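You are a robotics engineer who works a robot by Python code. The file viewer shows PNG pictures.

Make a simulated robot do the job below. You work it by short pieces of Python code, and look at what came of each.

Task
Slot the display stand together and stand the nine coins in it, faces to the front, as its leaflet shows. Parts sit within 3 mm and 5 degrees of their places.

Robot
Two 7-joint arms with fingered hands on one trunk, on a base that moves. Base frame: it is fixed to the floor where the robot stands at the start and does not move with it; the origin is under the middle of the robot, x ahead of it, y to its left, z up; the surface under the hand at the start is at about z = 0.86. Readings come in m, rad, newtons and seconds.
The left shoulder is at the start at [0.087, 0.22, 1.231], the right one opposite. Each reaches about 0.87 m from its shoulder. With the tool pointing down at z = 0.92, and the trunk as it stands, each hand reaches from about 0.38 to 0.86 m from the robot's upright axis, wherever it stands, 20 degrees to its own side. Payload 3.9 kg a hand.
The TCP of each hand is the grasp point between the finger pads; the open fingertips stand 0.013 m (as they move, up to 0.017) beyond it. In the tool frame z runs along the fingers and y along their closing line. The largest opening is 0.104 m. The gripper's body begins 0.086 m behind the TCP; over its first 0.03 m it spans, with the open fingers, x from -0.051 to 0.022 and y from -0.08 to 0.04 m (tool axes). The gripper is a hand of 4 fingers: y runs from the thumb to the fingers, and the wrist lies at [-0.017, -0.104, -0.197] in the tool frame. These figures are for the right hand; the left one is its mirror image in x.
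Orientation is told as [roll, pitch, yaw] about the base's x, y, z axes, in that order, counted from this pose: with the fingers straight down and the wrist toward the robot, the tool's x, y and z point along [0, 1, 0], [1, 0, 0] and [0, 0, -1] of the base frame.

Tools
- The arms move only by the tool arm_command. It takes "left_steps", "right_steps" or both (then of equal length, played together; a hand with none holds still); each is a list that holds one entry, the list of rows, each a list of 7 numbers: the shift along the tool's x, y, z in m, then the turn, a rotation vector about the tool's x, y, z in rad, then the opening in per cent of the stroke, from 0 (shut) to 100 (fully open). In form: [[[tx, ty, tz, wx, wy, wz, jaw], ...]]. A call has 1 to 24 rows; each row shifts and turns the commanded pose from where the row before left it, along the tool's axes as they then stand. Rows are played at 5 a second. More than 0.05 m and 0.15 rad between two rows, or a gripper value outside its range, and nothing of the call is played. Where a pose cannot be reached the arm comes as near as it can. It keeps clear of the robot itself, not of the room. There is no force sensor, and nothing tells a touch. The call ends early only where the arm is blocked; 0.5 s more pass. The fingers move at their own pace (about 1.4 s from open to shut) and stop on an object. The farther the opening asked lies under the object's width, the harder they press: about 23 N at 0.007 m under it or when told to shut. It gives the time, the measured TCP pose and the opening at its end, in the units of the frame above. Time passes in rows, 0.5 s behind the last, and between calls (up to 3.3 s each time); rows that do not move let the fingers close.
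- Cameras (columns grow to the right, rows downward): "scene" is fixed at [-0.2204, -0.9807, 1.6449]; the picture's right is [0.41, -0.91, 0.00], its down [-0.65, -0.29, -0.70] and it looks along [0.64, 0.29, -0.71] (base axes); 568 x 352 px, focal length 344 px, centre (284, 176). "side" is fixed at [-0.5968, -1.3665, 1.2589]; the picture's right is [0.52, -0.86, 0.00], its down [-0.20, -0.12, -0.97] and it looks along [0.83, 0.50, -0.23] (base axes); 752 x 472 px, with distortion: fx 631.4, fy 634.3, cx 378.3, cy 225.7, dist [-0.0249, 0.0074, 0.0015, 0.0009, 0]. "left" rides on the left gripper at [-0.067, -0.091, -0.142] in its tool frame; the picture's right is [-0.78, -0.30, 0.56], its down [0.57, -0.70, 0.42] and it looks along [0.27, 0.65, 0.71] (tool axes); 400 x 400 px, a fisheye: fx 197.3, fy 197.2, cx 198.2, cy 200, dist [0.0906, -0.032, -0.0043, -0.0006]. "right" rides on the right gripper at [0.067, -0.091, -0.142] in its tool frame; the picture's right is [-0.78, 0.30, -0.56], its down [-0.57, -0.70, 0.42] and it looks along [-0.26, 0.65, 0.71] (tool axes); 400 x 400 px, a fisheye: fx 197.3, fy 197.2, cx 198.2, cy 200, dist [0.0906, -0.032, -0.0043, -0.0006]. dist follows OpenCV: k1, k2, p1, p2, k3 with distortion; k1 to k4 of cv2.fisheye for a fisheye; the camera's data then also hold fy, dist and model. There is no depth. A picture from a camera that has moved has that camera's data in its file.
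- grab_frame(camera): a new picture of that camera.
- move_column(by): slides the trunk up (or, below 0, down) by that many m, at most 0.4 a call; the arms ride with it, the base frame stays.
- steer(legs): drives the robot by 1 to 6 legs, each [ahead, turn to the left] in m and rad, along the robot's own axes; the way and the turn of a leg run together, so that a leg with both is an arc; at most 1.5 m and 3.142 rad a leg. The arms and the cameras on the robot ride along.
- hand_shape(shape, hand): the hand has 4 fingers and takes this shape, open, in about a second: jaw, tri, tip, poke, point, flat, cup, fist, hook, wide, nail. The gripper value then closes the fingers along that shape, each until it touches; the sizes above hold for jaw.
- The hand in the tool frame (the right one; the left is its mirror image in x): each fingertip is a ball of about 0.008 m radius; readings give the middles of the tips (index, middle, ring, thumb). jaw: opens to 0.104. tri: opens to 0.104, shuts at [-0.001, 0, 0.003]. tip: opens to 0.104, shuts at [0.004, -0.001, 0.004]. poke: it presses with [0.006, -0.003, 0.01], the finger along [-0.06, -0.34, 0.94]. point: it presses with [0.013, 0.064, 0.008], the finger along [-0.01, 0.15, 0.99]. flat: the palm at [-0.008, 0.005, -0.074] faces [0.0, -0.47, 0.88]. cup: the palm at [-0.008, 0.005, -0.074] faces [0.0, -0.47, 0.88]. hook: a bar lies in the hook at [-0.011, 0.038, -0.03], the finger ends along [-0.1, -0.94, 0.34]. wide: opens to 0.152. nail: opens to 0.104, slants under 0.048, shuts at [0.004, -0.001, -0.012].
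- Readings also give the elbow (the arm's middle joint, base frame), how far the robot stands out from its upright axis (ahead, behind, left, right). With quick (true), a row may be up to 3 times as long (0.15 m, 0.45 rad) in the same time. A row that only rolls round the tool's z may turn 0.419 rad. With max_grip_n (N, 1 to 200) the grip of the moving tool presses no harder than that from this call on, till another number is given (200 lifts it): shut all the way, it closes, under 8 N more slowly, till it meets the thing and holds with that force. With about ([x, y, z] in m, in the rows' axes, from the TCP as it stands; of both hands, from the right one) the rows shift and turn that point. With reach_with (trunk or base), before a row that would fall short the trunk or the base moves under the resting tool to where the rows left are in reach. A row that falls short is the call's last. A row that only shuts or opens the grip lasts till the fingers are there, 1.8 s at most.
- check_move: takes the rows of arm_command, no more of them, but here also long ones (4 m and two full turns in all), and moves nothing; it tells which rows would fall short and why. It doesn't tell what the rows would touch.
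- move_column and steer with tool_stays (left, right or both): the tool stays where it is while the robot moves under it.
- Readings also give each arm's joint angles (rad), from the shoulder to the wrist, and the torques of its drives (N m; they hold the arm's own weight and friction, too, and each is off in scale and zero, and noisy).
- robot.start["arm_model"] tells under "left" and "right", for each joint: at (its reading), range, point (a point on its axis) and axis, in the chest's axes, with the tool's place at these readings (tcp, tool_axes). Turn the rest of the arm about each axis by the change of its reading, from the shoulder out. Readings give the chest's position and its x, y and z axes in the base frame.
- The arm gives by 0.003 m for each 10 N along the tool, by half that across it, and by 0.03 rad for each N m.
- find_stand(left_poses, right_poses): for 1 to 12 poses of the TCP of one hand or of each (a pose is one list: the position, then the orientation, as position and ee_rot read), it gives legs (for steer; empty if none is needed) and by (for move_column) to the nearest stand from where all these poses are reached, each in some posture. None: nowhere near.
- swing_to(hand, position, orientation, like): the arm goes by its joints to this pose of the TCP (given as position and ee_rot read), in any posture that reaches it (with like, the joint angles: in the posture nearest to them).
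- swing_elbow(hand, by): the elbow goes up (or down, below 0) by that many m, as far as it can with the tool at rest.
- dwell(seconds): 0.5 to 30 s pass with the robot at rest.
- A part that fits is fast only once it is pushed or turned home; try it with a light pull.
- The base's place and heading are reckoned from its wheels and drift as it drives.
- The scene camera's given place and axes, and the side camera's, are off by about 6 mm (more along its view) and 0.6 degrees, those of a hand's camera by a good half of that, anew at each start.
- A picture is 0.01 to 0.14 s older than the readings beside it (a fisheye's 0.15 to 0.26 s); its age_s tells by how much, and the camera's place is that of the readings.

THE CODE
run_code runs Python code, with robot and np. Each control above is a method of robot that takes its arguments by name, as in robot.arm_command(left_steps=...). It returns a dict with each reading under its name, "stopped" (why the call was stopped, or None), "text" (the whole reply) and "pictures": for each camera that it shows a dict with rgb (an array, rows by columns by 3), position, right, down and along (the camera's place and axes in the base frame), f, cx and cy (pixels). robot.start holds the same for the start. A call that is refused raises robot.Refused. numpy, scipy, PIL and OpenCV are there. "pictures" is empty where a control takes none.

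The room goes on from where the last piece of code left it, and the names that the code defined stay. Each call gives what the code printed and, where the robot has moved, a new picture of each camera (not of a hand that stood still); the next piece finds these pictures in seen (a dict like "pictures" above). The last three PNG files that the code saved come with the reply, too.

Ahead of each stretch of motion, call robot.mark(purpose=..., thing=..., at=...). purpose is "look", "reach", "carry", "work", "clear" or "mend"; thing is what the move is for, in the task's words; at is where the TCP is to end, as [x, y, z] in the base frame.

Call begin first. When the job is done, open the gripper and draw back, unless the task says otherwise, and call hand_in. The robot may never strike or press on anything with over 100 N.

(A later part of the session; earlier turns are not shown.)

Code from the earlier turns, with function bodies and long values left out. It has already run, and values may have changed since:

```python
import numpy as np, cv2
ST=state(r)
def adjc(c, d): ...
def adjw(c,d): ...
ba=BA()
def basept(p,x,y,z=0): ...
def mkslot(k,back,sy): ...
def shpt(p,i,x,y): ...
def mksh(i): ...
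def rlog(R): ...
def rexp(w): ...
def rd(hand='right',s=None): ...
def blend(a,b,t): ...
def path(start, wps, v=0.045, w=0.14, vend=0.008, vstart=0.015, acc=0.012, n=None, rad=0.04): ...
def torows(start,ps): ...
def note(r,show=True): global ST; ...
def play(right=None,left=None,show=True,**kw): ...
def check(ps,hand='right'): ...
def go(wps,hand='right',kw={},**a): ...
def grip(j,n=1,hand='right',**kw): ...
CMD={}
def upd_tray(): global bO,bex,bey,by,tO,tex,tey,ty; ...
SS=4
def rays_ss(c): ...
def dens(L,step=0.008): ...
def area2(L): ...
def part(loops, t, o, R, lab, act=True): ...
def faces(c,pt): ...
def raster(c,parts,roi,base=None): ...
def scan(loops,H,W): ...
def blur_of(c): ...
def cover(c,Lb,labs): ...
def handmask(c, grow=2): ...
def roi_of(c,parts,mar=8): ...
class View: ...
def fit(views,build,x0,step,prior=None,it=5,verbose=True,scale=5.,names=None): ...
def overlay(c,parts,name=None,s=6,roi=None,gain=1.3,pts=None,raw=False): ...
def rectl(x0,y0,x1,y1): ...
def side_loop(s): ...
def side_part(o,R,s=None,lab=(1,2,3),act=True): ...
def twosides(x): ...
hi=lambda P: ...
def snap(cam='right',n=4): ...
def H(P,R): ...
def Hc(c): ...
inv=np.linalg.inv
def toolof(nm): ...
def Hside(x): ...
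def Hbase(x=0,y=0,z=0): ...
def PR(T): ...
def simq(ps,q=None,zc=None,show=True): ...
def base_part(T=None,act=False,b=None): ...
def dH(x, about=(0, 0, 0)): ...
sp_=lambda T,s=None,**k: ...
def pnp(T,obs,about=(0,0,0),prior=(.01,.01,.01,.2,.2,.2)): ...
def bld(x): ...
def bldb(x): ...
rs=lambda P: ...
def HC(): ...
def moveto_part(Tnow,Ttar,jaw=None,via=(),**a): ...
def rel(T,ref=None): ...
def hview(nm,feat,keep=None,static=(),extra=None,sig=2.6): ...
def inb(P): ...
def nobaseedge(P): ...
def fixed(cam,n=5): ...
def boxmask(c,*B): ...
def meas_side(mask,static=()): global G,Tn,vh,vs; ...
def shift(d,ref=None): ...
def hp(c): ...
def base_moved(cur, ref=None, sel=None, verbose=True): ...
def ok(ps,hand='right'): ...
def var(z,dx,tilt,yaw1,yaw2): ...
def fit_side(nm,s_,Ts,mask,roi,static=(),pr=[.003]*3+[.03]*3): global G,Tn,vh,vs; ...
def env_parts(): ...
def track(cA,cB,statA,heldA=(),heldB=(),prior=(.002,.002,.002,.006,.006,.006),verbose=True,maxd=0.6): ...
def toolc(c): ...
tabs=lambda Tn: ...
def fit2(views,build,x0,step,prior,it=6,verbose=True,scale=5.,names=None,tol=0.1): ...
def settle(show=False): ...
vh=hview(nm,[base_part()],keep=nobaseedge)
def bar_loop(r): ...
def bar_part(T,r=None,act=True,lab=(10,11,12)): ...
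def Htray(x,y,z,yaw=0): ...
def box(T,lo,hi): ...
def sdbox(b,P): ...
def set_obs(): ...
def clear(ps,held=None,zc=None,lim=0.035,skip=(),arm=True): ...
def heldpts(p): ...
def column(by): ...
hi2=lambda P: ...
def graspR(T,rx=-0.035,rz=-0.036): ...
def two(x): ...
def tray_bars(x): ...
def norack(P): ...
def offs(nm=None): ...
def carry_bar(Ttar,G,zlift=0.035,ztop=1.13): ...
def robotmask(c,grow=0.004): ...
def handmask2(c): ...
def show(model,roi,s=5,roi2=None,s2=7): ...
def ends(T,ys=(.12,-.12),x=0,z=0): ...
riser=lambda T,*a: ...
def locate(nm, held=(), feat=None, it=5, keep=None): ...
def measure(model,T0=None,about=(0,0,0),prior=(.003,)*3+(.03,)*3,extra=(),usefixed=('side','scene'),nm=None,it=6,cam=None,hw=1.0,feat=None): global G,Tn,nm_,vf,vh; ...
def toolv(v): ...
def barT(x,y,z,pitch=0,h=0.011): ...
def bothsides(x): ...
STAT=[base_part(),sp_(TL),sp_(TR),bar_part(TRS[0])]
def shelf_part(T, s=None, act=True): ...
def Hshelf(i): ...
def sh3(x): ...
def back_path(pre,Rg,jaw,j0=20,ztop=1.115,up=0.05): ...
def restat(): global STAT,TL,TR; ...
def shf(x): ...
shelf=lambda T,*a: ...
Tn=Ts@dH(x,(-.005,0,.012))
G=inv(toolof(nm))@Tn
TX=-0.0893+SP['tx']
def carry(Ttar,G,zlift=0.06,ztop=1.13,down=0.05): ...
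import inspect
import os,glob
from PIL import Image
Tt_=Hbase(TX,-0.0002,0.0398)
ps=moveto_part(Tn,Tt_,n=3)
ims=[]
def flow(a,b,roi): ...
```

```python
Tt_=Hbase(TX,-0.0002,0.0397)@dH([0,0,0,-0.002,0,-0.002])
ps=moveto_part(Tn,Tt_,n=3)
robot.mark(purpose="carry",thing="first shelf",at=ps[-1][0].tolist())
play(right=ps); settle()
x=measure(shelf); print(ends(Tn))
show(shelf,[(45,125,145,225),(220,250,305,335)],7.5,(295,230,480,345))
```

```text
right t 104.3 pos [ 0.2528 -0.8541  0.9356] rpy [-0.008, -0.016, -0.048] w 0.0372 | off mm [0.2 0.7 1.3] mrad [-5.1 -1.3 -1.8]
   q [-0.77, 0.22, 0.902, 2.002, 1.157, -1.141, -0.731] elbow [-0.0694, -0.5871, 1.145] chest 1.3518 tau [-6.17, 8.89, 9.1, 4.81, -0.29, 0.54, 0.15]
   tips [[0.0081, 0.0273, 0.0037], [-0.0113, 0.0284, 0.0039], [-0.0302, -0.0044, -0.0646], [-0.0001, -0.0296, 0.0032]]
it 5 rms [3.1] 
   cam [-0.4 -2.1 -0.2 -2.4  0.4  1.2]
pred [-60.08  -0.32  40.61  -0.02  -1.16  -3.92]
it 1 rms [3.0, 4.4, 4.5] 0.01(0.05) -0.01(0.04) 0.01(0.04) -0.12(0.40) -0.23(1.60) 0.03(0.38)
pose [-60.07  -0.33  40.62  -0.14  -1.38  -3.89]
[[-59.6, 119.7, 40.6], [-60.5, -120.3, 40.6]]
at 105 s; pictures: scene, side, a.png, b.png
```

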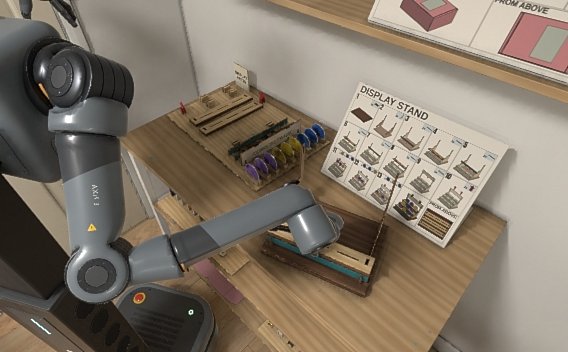

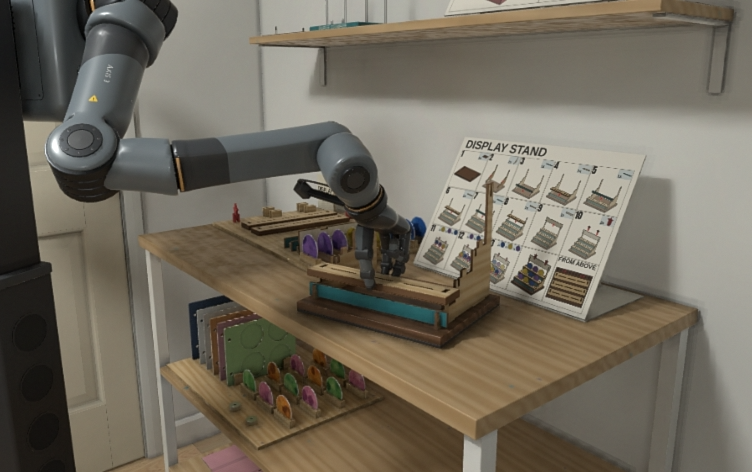

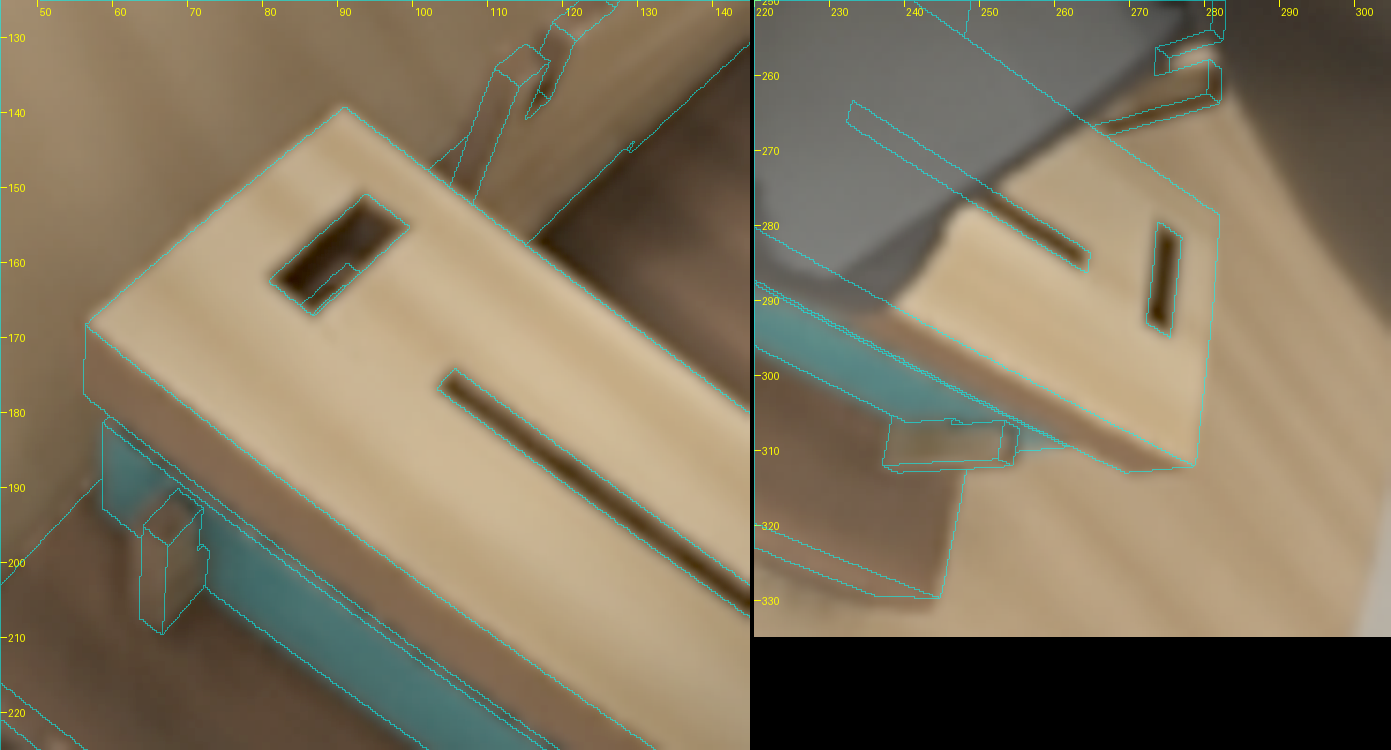

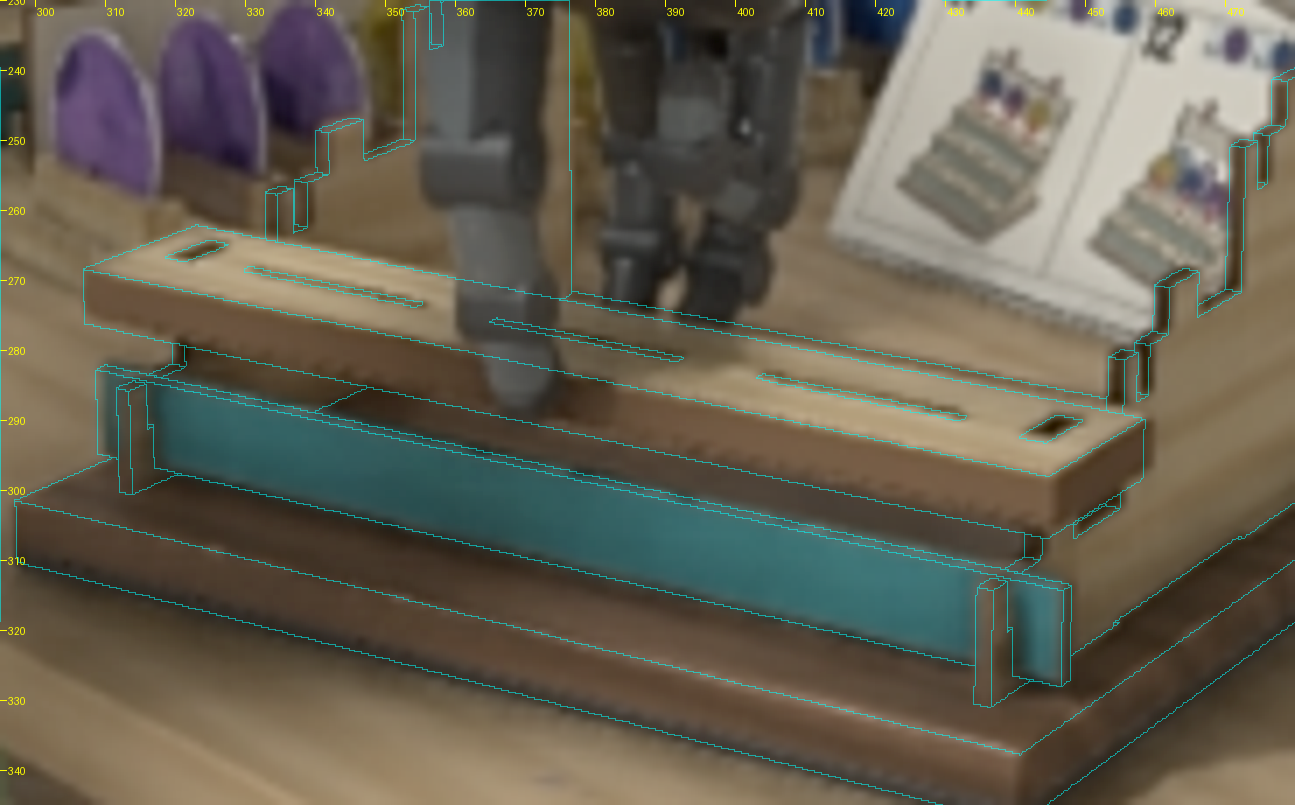

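```python
P,R,j=CMD['right']
ps=path(CMD['right'],[(shift([0.3,0.3,-6.0]),R,j)],n=3)
robot.mark(purpose="carry",thing="first shelf",at=ps[-1][0].tolist())
play(right=ps); settle()
x=measure(shelf,usefixed=('side',),it=4); print(ends(Tn))
show(shelf,[(45,125,145,225),(220,250,305,335)],7.5)
```

```text
right t 105.8 pos [ 0.2521 -0.8524  0.9296] rpy [-0.006, -0.016, -0.049] w 0.0372 | off mm [-0.8  2.2  1.3] mrad [-3.1 -1.4 -2.7]
   q [-0.764, 0.215, 0.895, 1.99, 1.152, -1.133, -0.738] elbow [-0.0665, -0.5833, 1.1464] chest 1.3518 tau [-6.27, 9.0, 8.81, 5.4, -0.32, 0.68, 0.16]
   tips [[0.0081, 0.0273, 0.0037], [-0.0113, 0.0284, 0.0039], [-0.0302, -0.0044, -0.0646], [-0.0003, -0.0286, 0.0027]]
it 4 rms [3.3] 
   cam [ 0.1 -0.  -0.7  7.  -1.2  0.6]
pred [-62.42  -0.72  34.72   3.08  -6.85   1.31]
it 4 rms [3.3, 5.2] -0.69(0.06) -0.55(0.05) 0.80(0.06) -13.20(0.66) 14.02(1.88) 8.43(0.54)
pose [-63.12  -1.27  35.51 -10.17   7.15   9.72]
[[-64.3, 118.7, 34.3], [-61.9, -121.3, 36.7]]
at 106 s; pictures: scene, right, side, a.png
```

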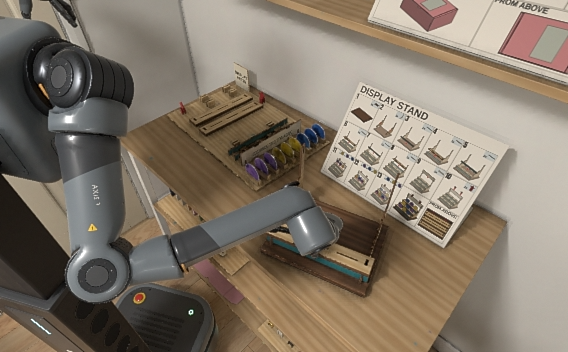

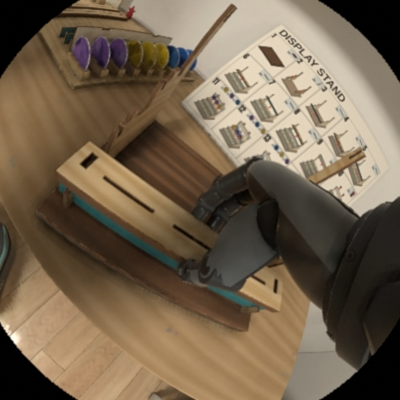

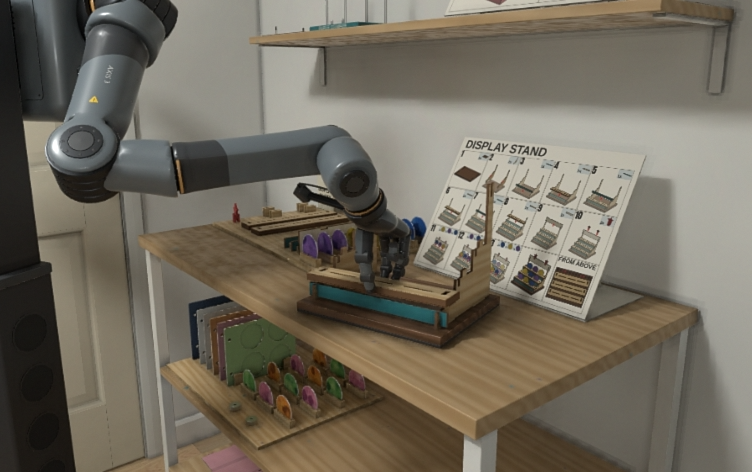

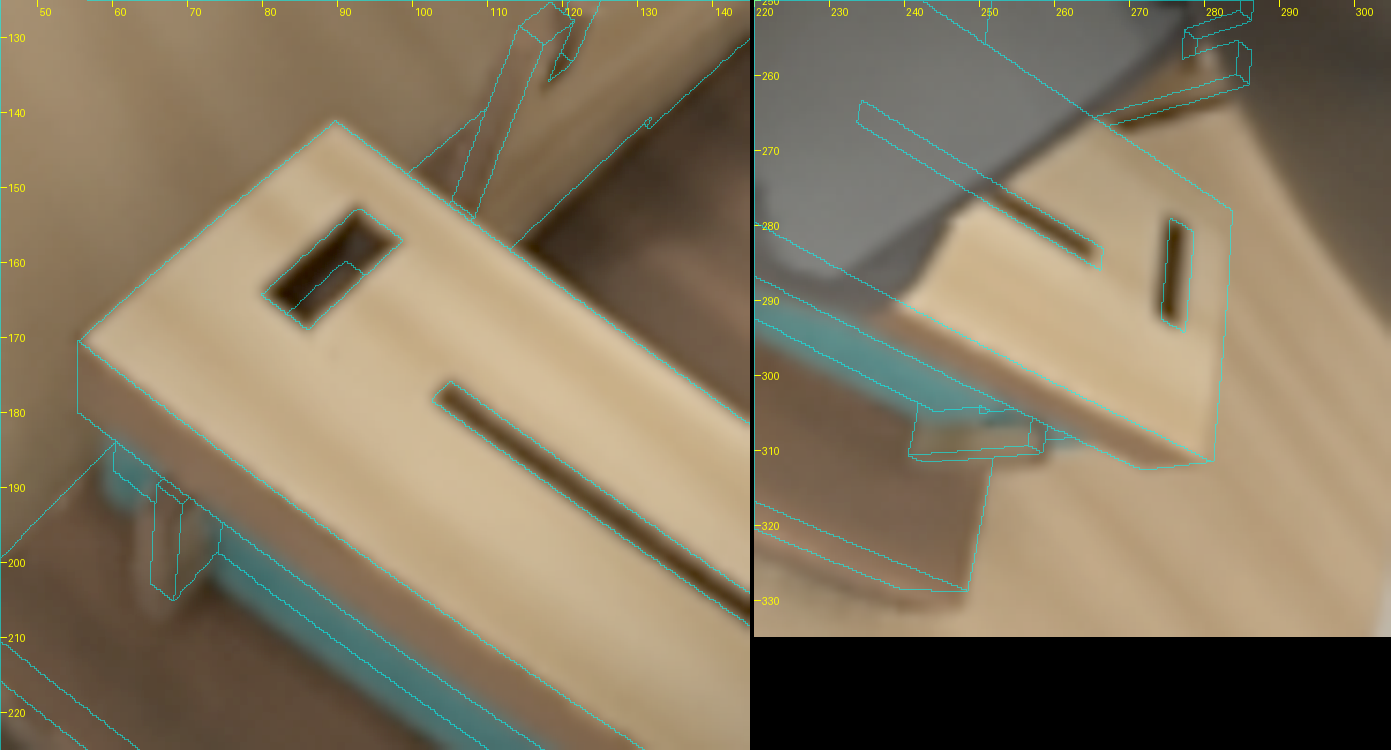

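```python
overlay(vf[0].c,STAT+shelf(Tn),'b.png',s=6,roi=(290,170,505,350))
c0=ba.cam(nm_)
overlay(c0,STAT,'a.png',s=4,roi=(20,0,380,340),gain=1.5)
print(nm_)
```

```text
r35
at 106 s; pictures: b.png, a.png
```

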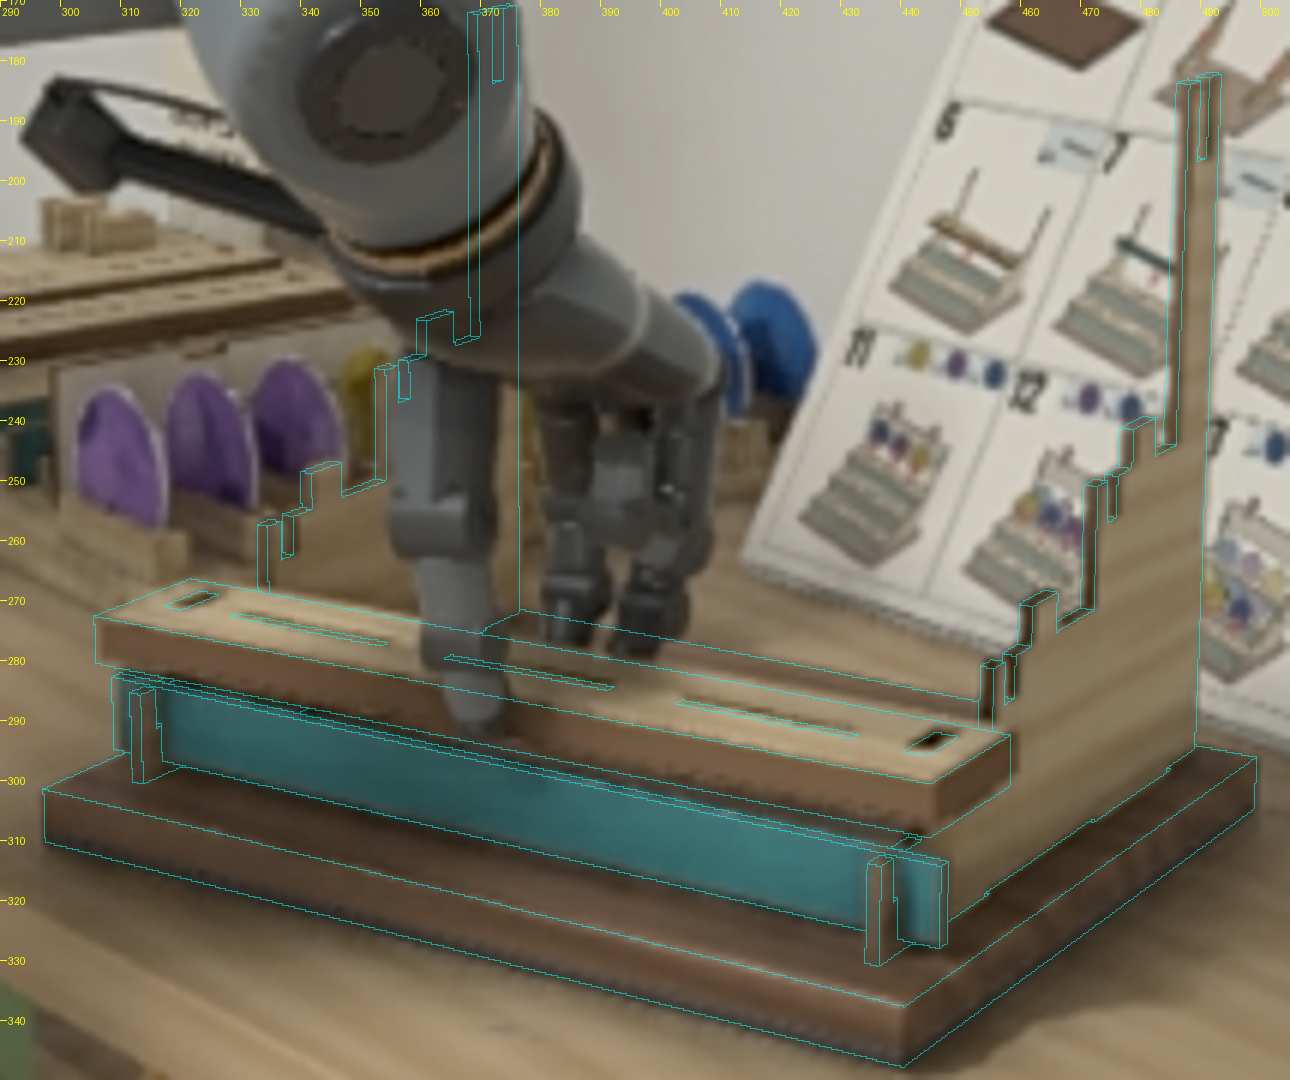

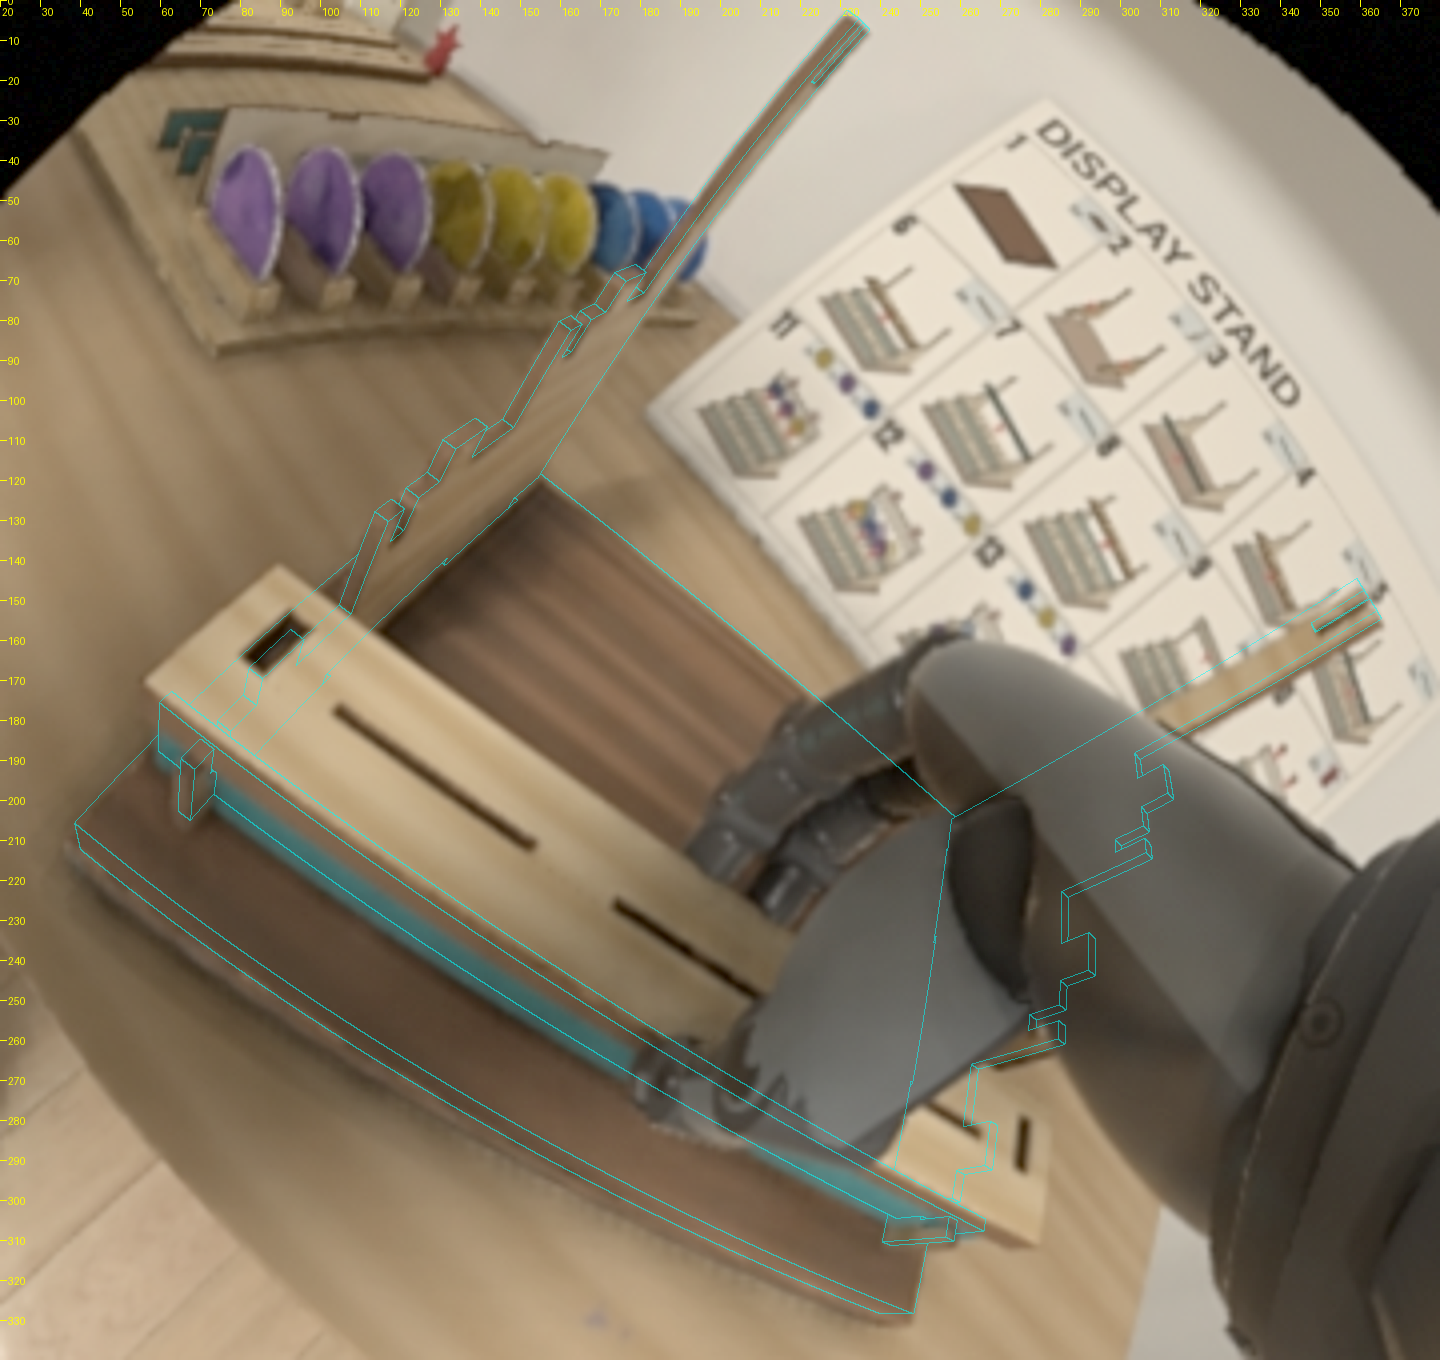

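```python
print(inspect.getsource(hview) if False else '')
nm=snap(); cB=ba.cam(nm)
print(np.abs(cB['rgb'].astype(float)-c0['rgb']).mean(), cB['position']-c0['position'])
names=[k for k in ba.cams] if hasattr(ba,'cams') else None
print(names[-6:] if names else [k for k in ba.__dict__])
```

```text
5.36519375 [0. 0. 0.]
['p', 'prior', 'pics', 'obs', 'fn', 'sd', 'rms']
at 106 s; pictures: none, as the robot has not moved
```

```python
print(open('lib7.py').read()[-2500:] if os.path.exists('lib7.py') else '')
import re
src=''.join(open(f).read() for f in sorted(glob.glob('lib*.py')))
for k in ['def snap','def hview','def note','def play']:
    for m in re.finditer(k,src): print(src[m.start():m.start()+900].split('\ndef ')[0]); print('--')
print(np.abs(ims[0]-ims[1]).mean())
overlay(cB,STAT,'a.png',s=4,roi=(20,100,320,340),gain=1.5)
```

```text
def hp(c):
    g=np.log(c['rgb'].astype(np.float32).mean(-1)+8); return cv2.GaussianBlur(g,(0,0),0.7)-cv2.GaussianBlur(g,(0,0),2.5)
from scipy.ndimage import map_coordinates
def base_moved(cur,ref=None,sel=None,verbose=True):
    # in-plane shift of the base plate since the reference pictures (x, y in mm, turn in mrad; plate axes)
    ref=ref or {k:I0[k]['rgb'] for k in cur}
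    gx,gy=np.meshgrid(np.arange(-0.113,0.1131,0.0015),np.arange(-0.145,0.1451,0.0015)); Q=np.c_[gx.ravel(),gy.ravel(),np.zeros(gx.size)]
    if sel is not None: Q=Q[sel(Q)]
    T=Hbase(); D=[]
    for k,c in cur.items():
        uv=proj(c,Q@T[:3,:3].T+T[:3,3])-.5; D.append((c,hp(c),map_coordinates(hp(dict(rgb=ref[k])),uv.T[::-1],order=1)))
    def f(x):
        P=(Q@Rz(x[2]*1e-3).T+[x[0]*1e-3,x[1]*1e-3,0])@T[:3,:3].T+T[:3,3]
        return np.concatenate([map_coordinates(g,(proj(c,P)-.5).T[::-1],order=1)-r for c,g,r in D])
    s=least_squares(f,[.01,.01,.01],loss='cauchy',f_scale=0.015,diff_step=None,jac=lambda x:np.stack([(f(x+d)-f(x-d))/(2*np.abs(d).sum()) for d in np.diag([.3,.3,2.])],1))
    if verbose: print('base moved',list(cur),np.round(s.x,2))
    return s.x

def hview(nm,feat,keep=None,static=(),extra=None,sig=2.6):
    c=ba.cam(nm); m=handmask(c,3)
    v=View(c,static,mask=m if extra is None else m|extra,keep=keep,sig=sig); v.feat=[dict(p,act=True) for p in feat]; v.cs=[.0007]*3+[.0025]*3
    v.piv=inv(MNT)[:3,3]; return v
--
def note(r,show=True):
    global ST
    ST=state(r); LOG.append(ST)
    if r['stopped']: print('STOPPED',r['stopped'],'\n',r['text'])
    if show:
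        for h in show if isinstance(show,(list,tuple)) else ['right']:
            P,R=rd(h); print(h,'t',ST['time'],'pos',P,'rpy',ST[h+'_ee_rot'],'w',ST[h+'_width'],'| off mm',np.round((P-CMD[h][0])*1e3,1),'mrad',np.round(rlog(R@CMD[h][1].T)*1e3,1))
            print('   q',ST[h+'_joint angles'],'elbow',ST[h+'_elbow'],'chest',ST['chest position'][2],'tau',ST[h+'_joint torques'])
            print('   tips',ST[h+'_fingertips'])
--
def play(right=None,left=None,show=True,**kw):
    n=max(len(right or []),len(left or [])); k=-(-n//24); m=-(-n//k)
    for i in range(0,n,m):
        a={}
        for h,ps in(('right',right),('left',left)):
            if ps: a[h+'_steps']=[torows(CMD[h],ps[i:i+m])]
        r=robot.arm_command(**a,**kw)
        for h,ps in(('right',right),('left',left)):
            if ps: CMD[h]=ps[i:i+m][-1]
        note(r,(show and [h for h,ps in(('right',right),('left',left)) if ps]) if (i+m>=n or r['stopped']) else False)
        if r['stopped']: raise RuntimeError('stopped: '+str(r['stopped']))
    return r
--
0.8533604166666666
at 106 s; pictures: a.png
```

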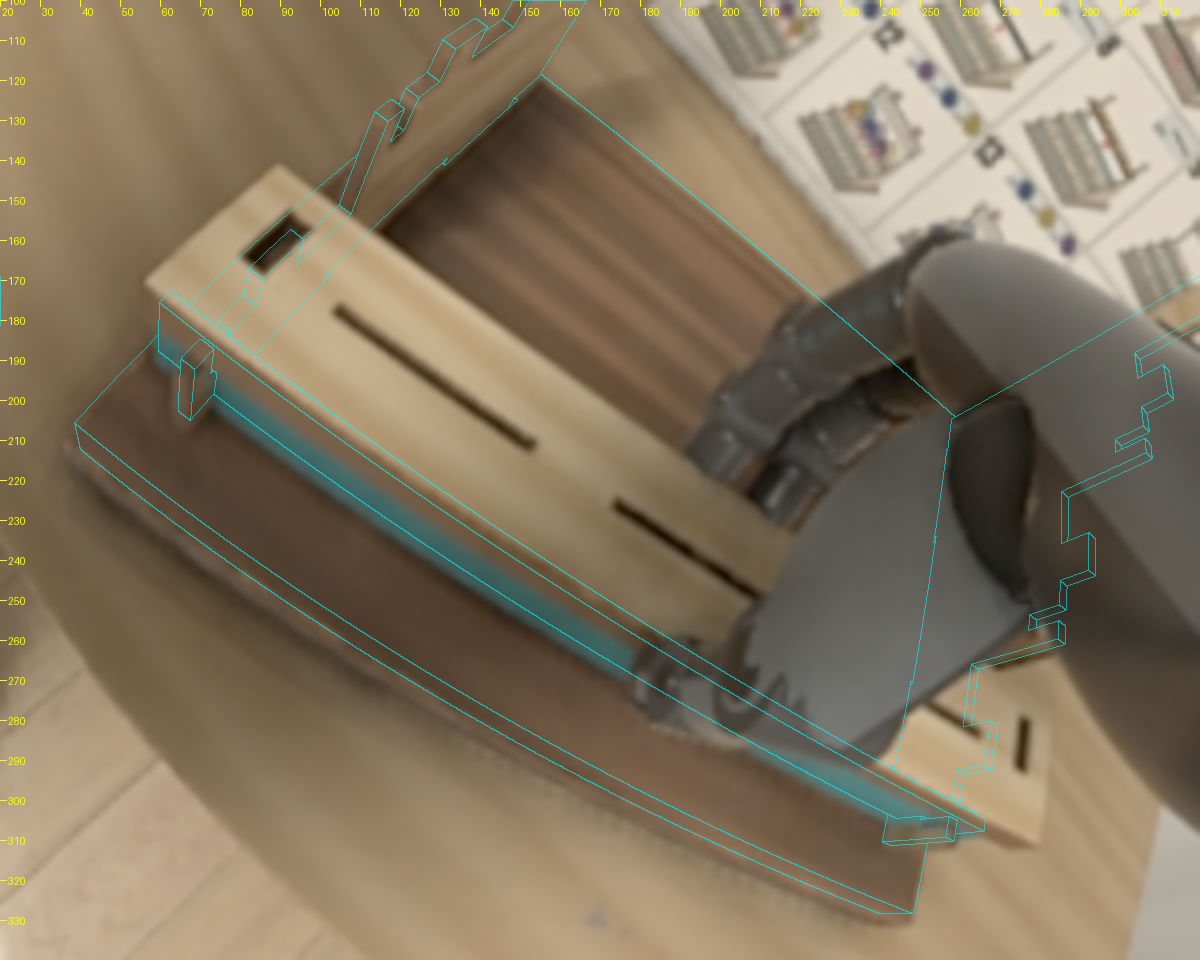

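```python
open('lib13.py','w').write('''
def locate(nm,held=(),feat=None,it=5,keep=None,c=None,cs=(.001,.003)):
    feat=STAT if feat is None else feat
    v=hview(nm,feat,keep=keep,static=[p for p in STAT if not any(p is q for q in feat)])
    if c is not None: v.c=c
    m=handmask2(v.c)
    if len(held):
        A=raster(v.c,[dict(p,act=True) for p in held],(0,0,400,400))[2][SS//2::SS,SS//2::SS]; m=m|(cv2.dilate(A,np.ones((9,9),np.uint8))>0)
    v.mask=m; v.cs=[cs[0]]*3+[cs[1]]*3
    fit2([v],lambda x:[],np.zeros(0),np.zeros(0),np.zeros(0),it=it); return v.c
def measure(model,T0=None,about=(0,0,0),prior=(.003,)*3+(.03,)*3,extra=(),usefixed=('side','scene'),nm=None,it=6,cam=None,hw=1.0,feat=None,ref=None):
    global vh,vf,Tn,G,nm_,CL
    nm_=nm=nm or snap(); ex0=[e[0] for e in extra]; c=cam
    if c is None:
        c=ba.cam(nm)
        if ref is not None: c=track(ref,c,STAT,model(toolc(ref)@G,*ex0),model(toolc(c)@G,*ex0))
        c=locate(nm,model(toolc(c)@G,*ex0),feat=feat,c=c)
    CL=c; Ts=toolc(c)@G
    if T0 is not None: Ts=Ts@T0
    print('pred',rel(Ts),'tool-reading',np.round((toolc(c)-toolof(nm))[:3,3]*1e3,1))
    vh=View(c,STAT,mask=handmask2(c),w=hw); vf=[]
    for k in usefixed:
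        f=fixed(k); vf.append(View(f,STAT,mask=robotmask(f),w=1 if k=='side' else 0.6))
    x,sd=fit2([vh]+vf,lambda x:model(Ts@dH(x,about),*x[6:]),np.r_[np.zeros(6),ex0],[.0004]*3+[.003]*3+[.0005]*len(extra),list(prior)+[e[1] for e in extra],it=it)
    Tn=Ts@dH(x,about); G=inv(toolc(c))@Tn; print('pose',rel(Tn)); return x
''')
exec(open('lib13.py').read())
cA=locate('r34',shelf(toolof('r34')@G))
x=measure(shelf,nm=nm,ref=cA); print(ends(Tn))
show(shelf,[(45,125,145,225),(220,250,305,335)],7.5,(295,230,480,345))
```

```text
it 5 rms [3.1] 
   cam [-0.4 -2.1 -0.1 -2.2  1.1  1.2]
track n 56642 corr 0.95 [-0.07 -2.78  0.55 -1.79  0.97  1.34] +- [0.04 0.03 0.05 0.15 0.16 0.09]
it 3 rms [3.0] 
   cam [ 0.  -0.3  0.2 -2.9 -0.3 -1.3]
pred [-60.24   0.11  35.69 -15.13  15.24   2.74] tool-reading [2.7 1.5 0.8]
it 4 rms [3.0, 4.5, 4.5] 0.85(0.05) 0.22(0.04) -0.88(0.04) 0.06(0.43) -17.94(1.70) 0.22(0.40)
pose [-59.41   0.31  34.79 -15.04  -2.7    3.1 ]
[[-59.8, 120.3, 33.0], [-59.0, -119.7, 36.6]]
at 106 s; pictures: a.png, b.png
```

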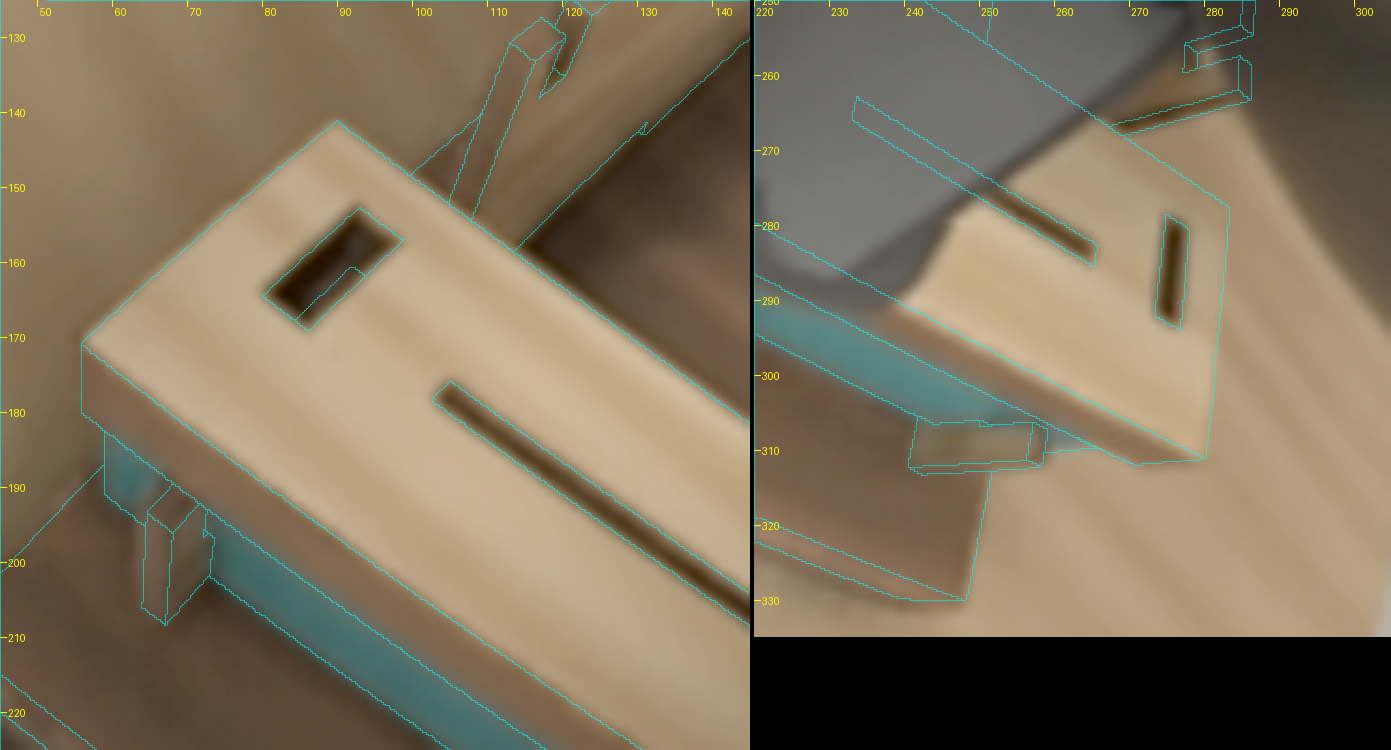

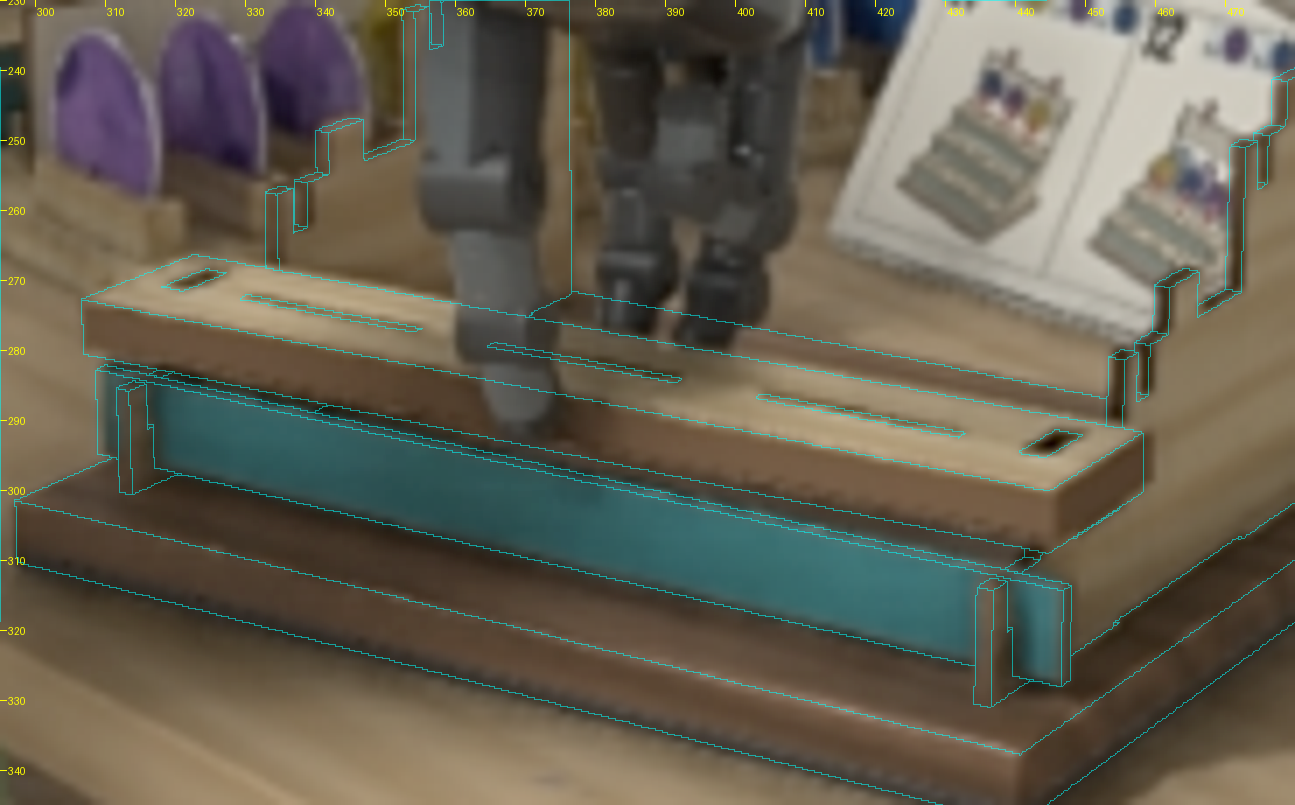

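```python
P,R,j=CMD['right']
ps=path(CMD['right'],[(shift([-0.4,-0.6,-3.0]),R,j)],n=2)
robot.mark(purpose="carry",thing="first shelf",at=ps[-1][0].tolist())
play(right=ps); settle()
x=measure(shelf,ref=CL); print(ends(Tn))
show(shelf,[(45,125,145,225),(220,250,305,335)],7.5,(295,230,480,345))
```

```text
right t 107.1 pos [ 0.2527 -0.8531  0.9269] rpy [-0.009, -0.016, -0.05] w 0.0372 | off mm [0.2 2.  1.6] mrad [-6.1 -1.3 -3.8]
   q [-0.763, 0.215, 0.892, 1.981, 1.152, -1.127, -0.747] elbow [-0.071, -0.5818, 1.1415] chest 1.3518 tau [-6.56, 8.29, 9.0, 4.91, -0.3, 0.61, 0.12]
   tips [[0.0081, 0.0273, 0.0037], [-0.0113, 0.0284, 0.0039], [-0.0302, -0.0044, -0.0646], [-0.0003, -0.0286, 0.0027]]
track n 57746 corr 0.96 [-0.28 -2.67 -0.6  -5.63  1.09 -0.54] +- [0.04 0.03 0.05 0.15 0.17 0.08]
it 3 rms [3.2] 
   cam [-0.6  0.4  0.3  2.2  4.6 -0.3]
pred [-60.36  -0.15  30.35 -17.21  -6.83   2.33] tool-reading [1.2 2.  0.8]
it 5 rms [3.1, 5.0, 4.7] -0.31(0.05) -0.11(0.05) 0.36(0.05) 9.96(0.49) 8.49(1.84) 1.86(0.43)
pose [-60.67  -0.25  30.71  -7.27   1.69   4.15]
[[-61.2, 119.7, 29.8], [-60.2, -120.2, 31.6]]
at 108 s; pictures: scene, right, side, a.png, b.png
```

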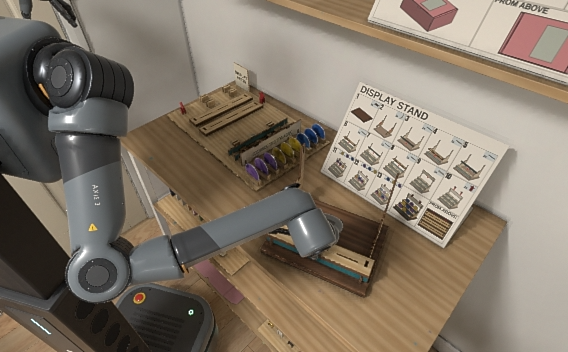

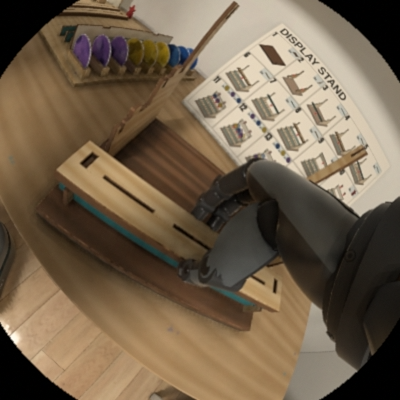

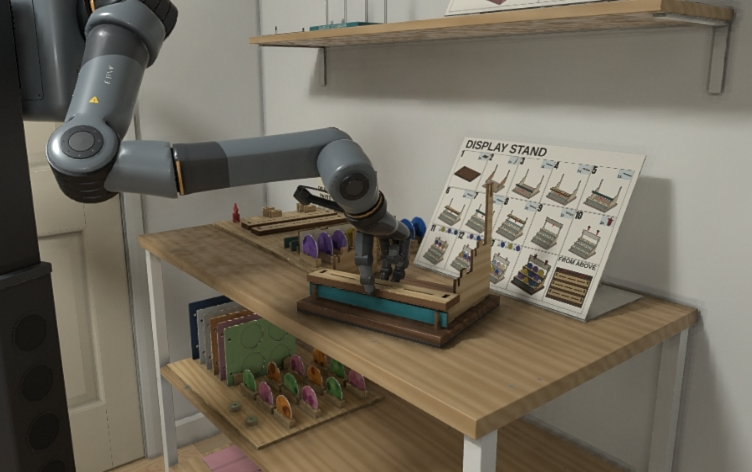

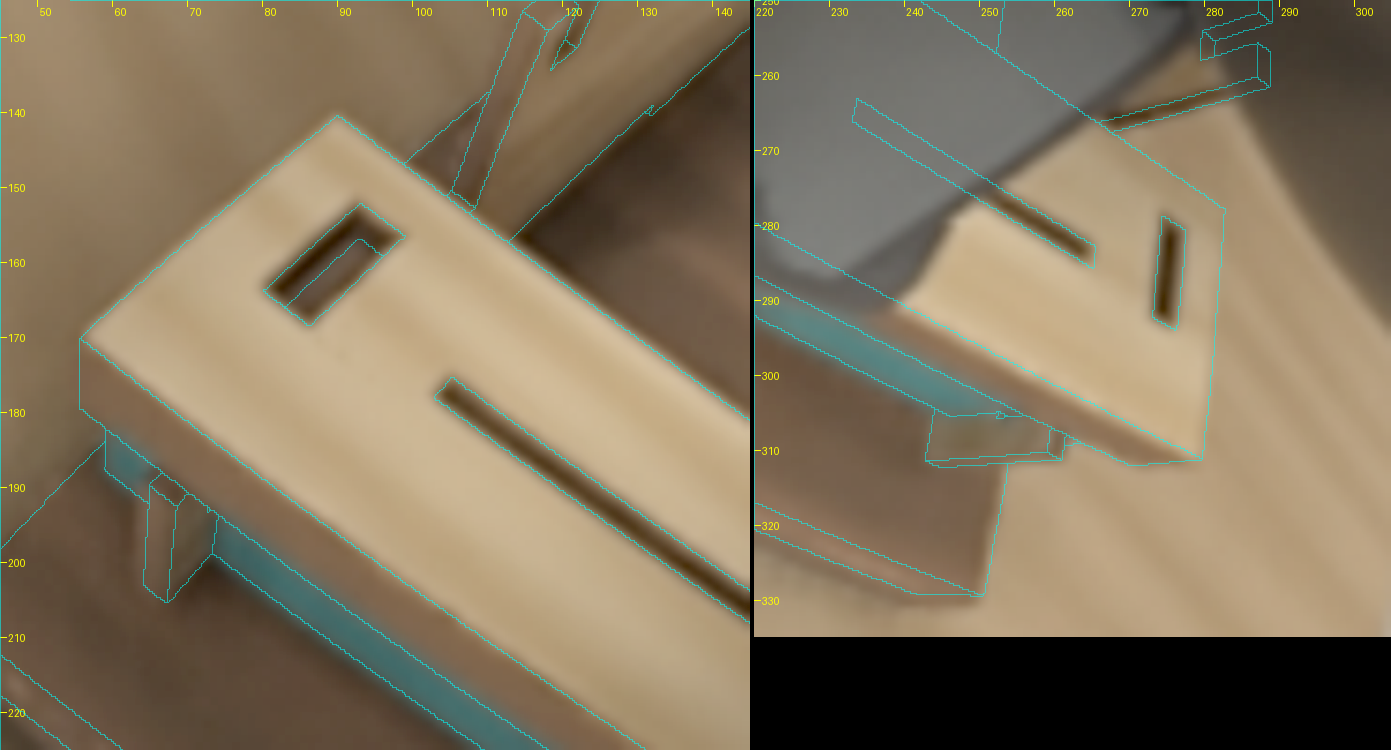

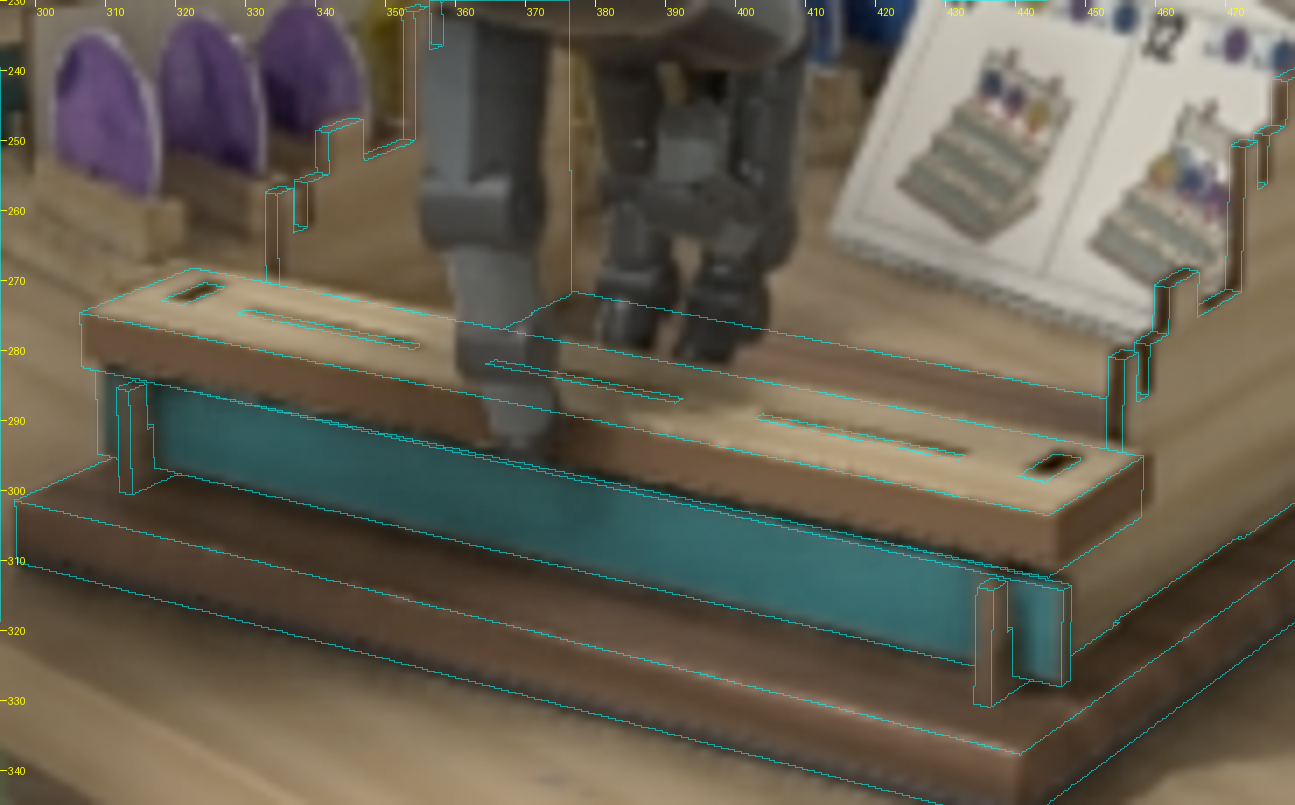

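```python
P,R,j=CMD['right']
ps=path(CMD['right'],[(shift([0.2,0,-6.8]),R,j)],n=3)
robot.mark(purpose="carry",thing="first shelf",at=ps[-1][0].tolist())
play(right=ps); settle()
x=measure(shelf,ref=CL,hw=0.6); print(ends(Tn))
show(shelf,[(45,125,145,225),(220,250,305,335)],7.5,(295,230,480,345))
```

```text
right t 108.6 pos [ 0.2518 -0.8533  0.921 ] rpy [-0.011, -0.018, -0.05] w 0.0373 | off mm [-0.9  1.9  2.5] mrad [-8.2 -3.2 -3.8]
   q [-0.756, 0.215, 0.885, 1.967, 1.147, -1.119, -0.754] elbow [-0.0661, -0.5809, 1.1395] chest 1.3517 tau [-6.23, 7.46, 6.37, 4.07, -0.37, 0.36, 0.14]
   tips [[0.0081, 0.0273, 0.0037], [-0.0113, 0.0284, 0.0039], [-0.0302, -0.0044, -0.0646], [-0.0003, -0.0286, 0.0027]]
track n 58454 corr 0.97 [-0.38 -1.44  0.28 -3.55  5.32 -2.12] +- [0.04 0.02 0.05 0.14 0.17 0.08]
it 4 rms [3.1] 
   cam [ 0.2 -0.1 -0.  -1.5 -3.4  1.7]
pred [-60.05  -0.43  27.01  -6.37   4.12   3.77] tool-reading [1.2 0.9 0.4]
it 5 rms [2.2, 4.8, 4.4] 0.03(0.05) 0.22(0.05) 0.46(0.05) 7.96(0.46) -4.51(1.89) -3.56(0.48)
pose [-60.02  -0.2   27.47   1.6   -0.38   0.21]
[[-60.0, 119.8, 27.7], [-60.0, -120.2, 27.3]]
at 109 s; pictures: scene, right, side, a.png, b.png
```

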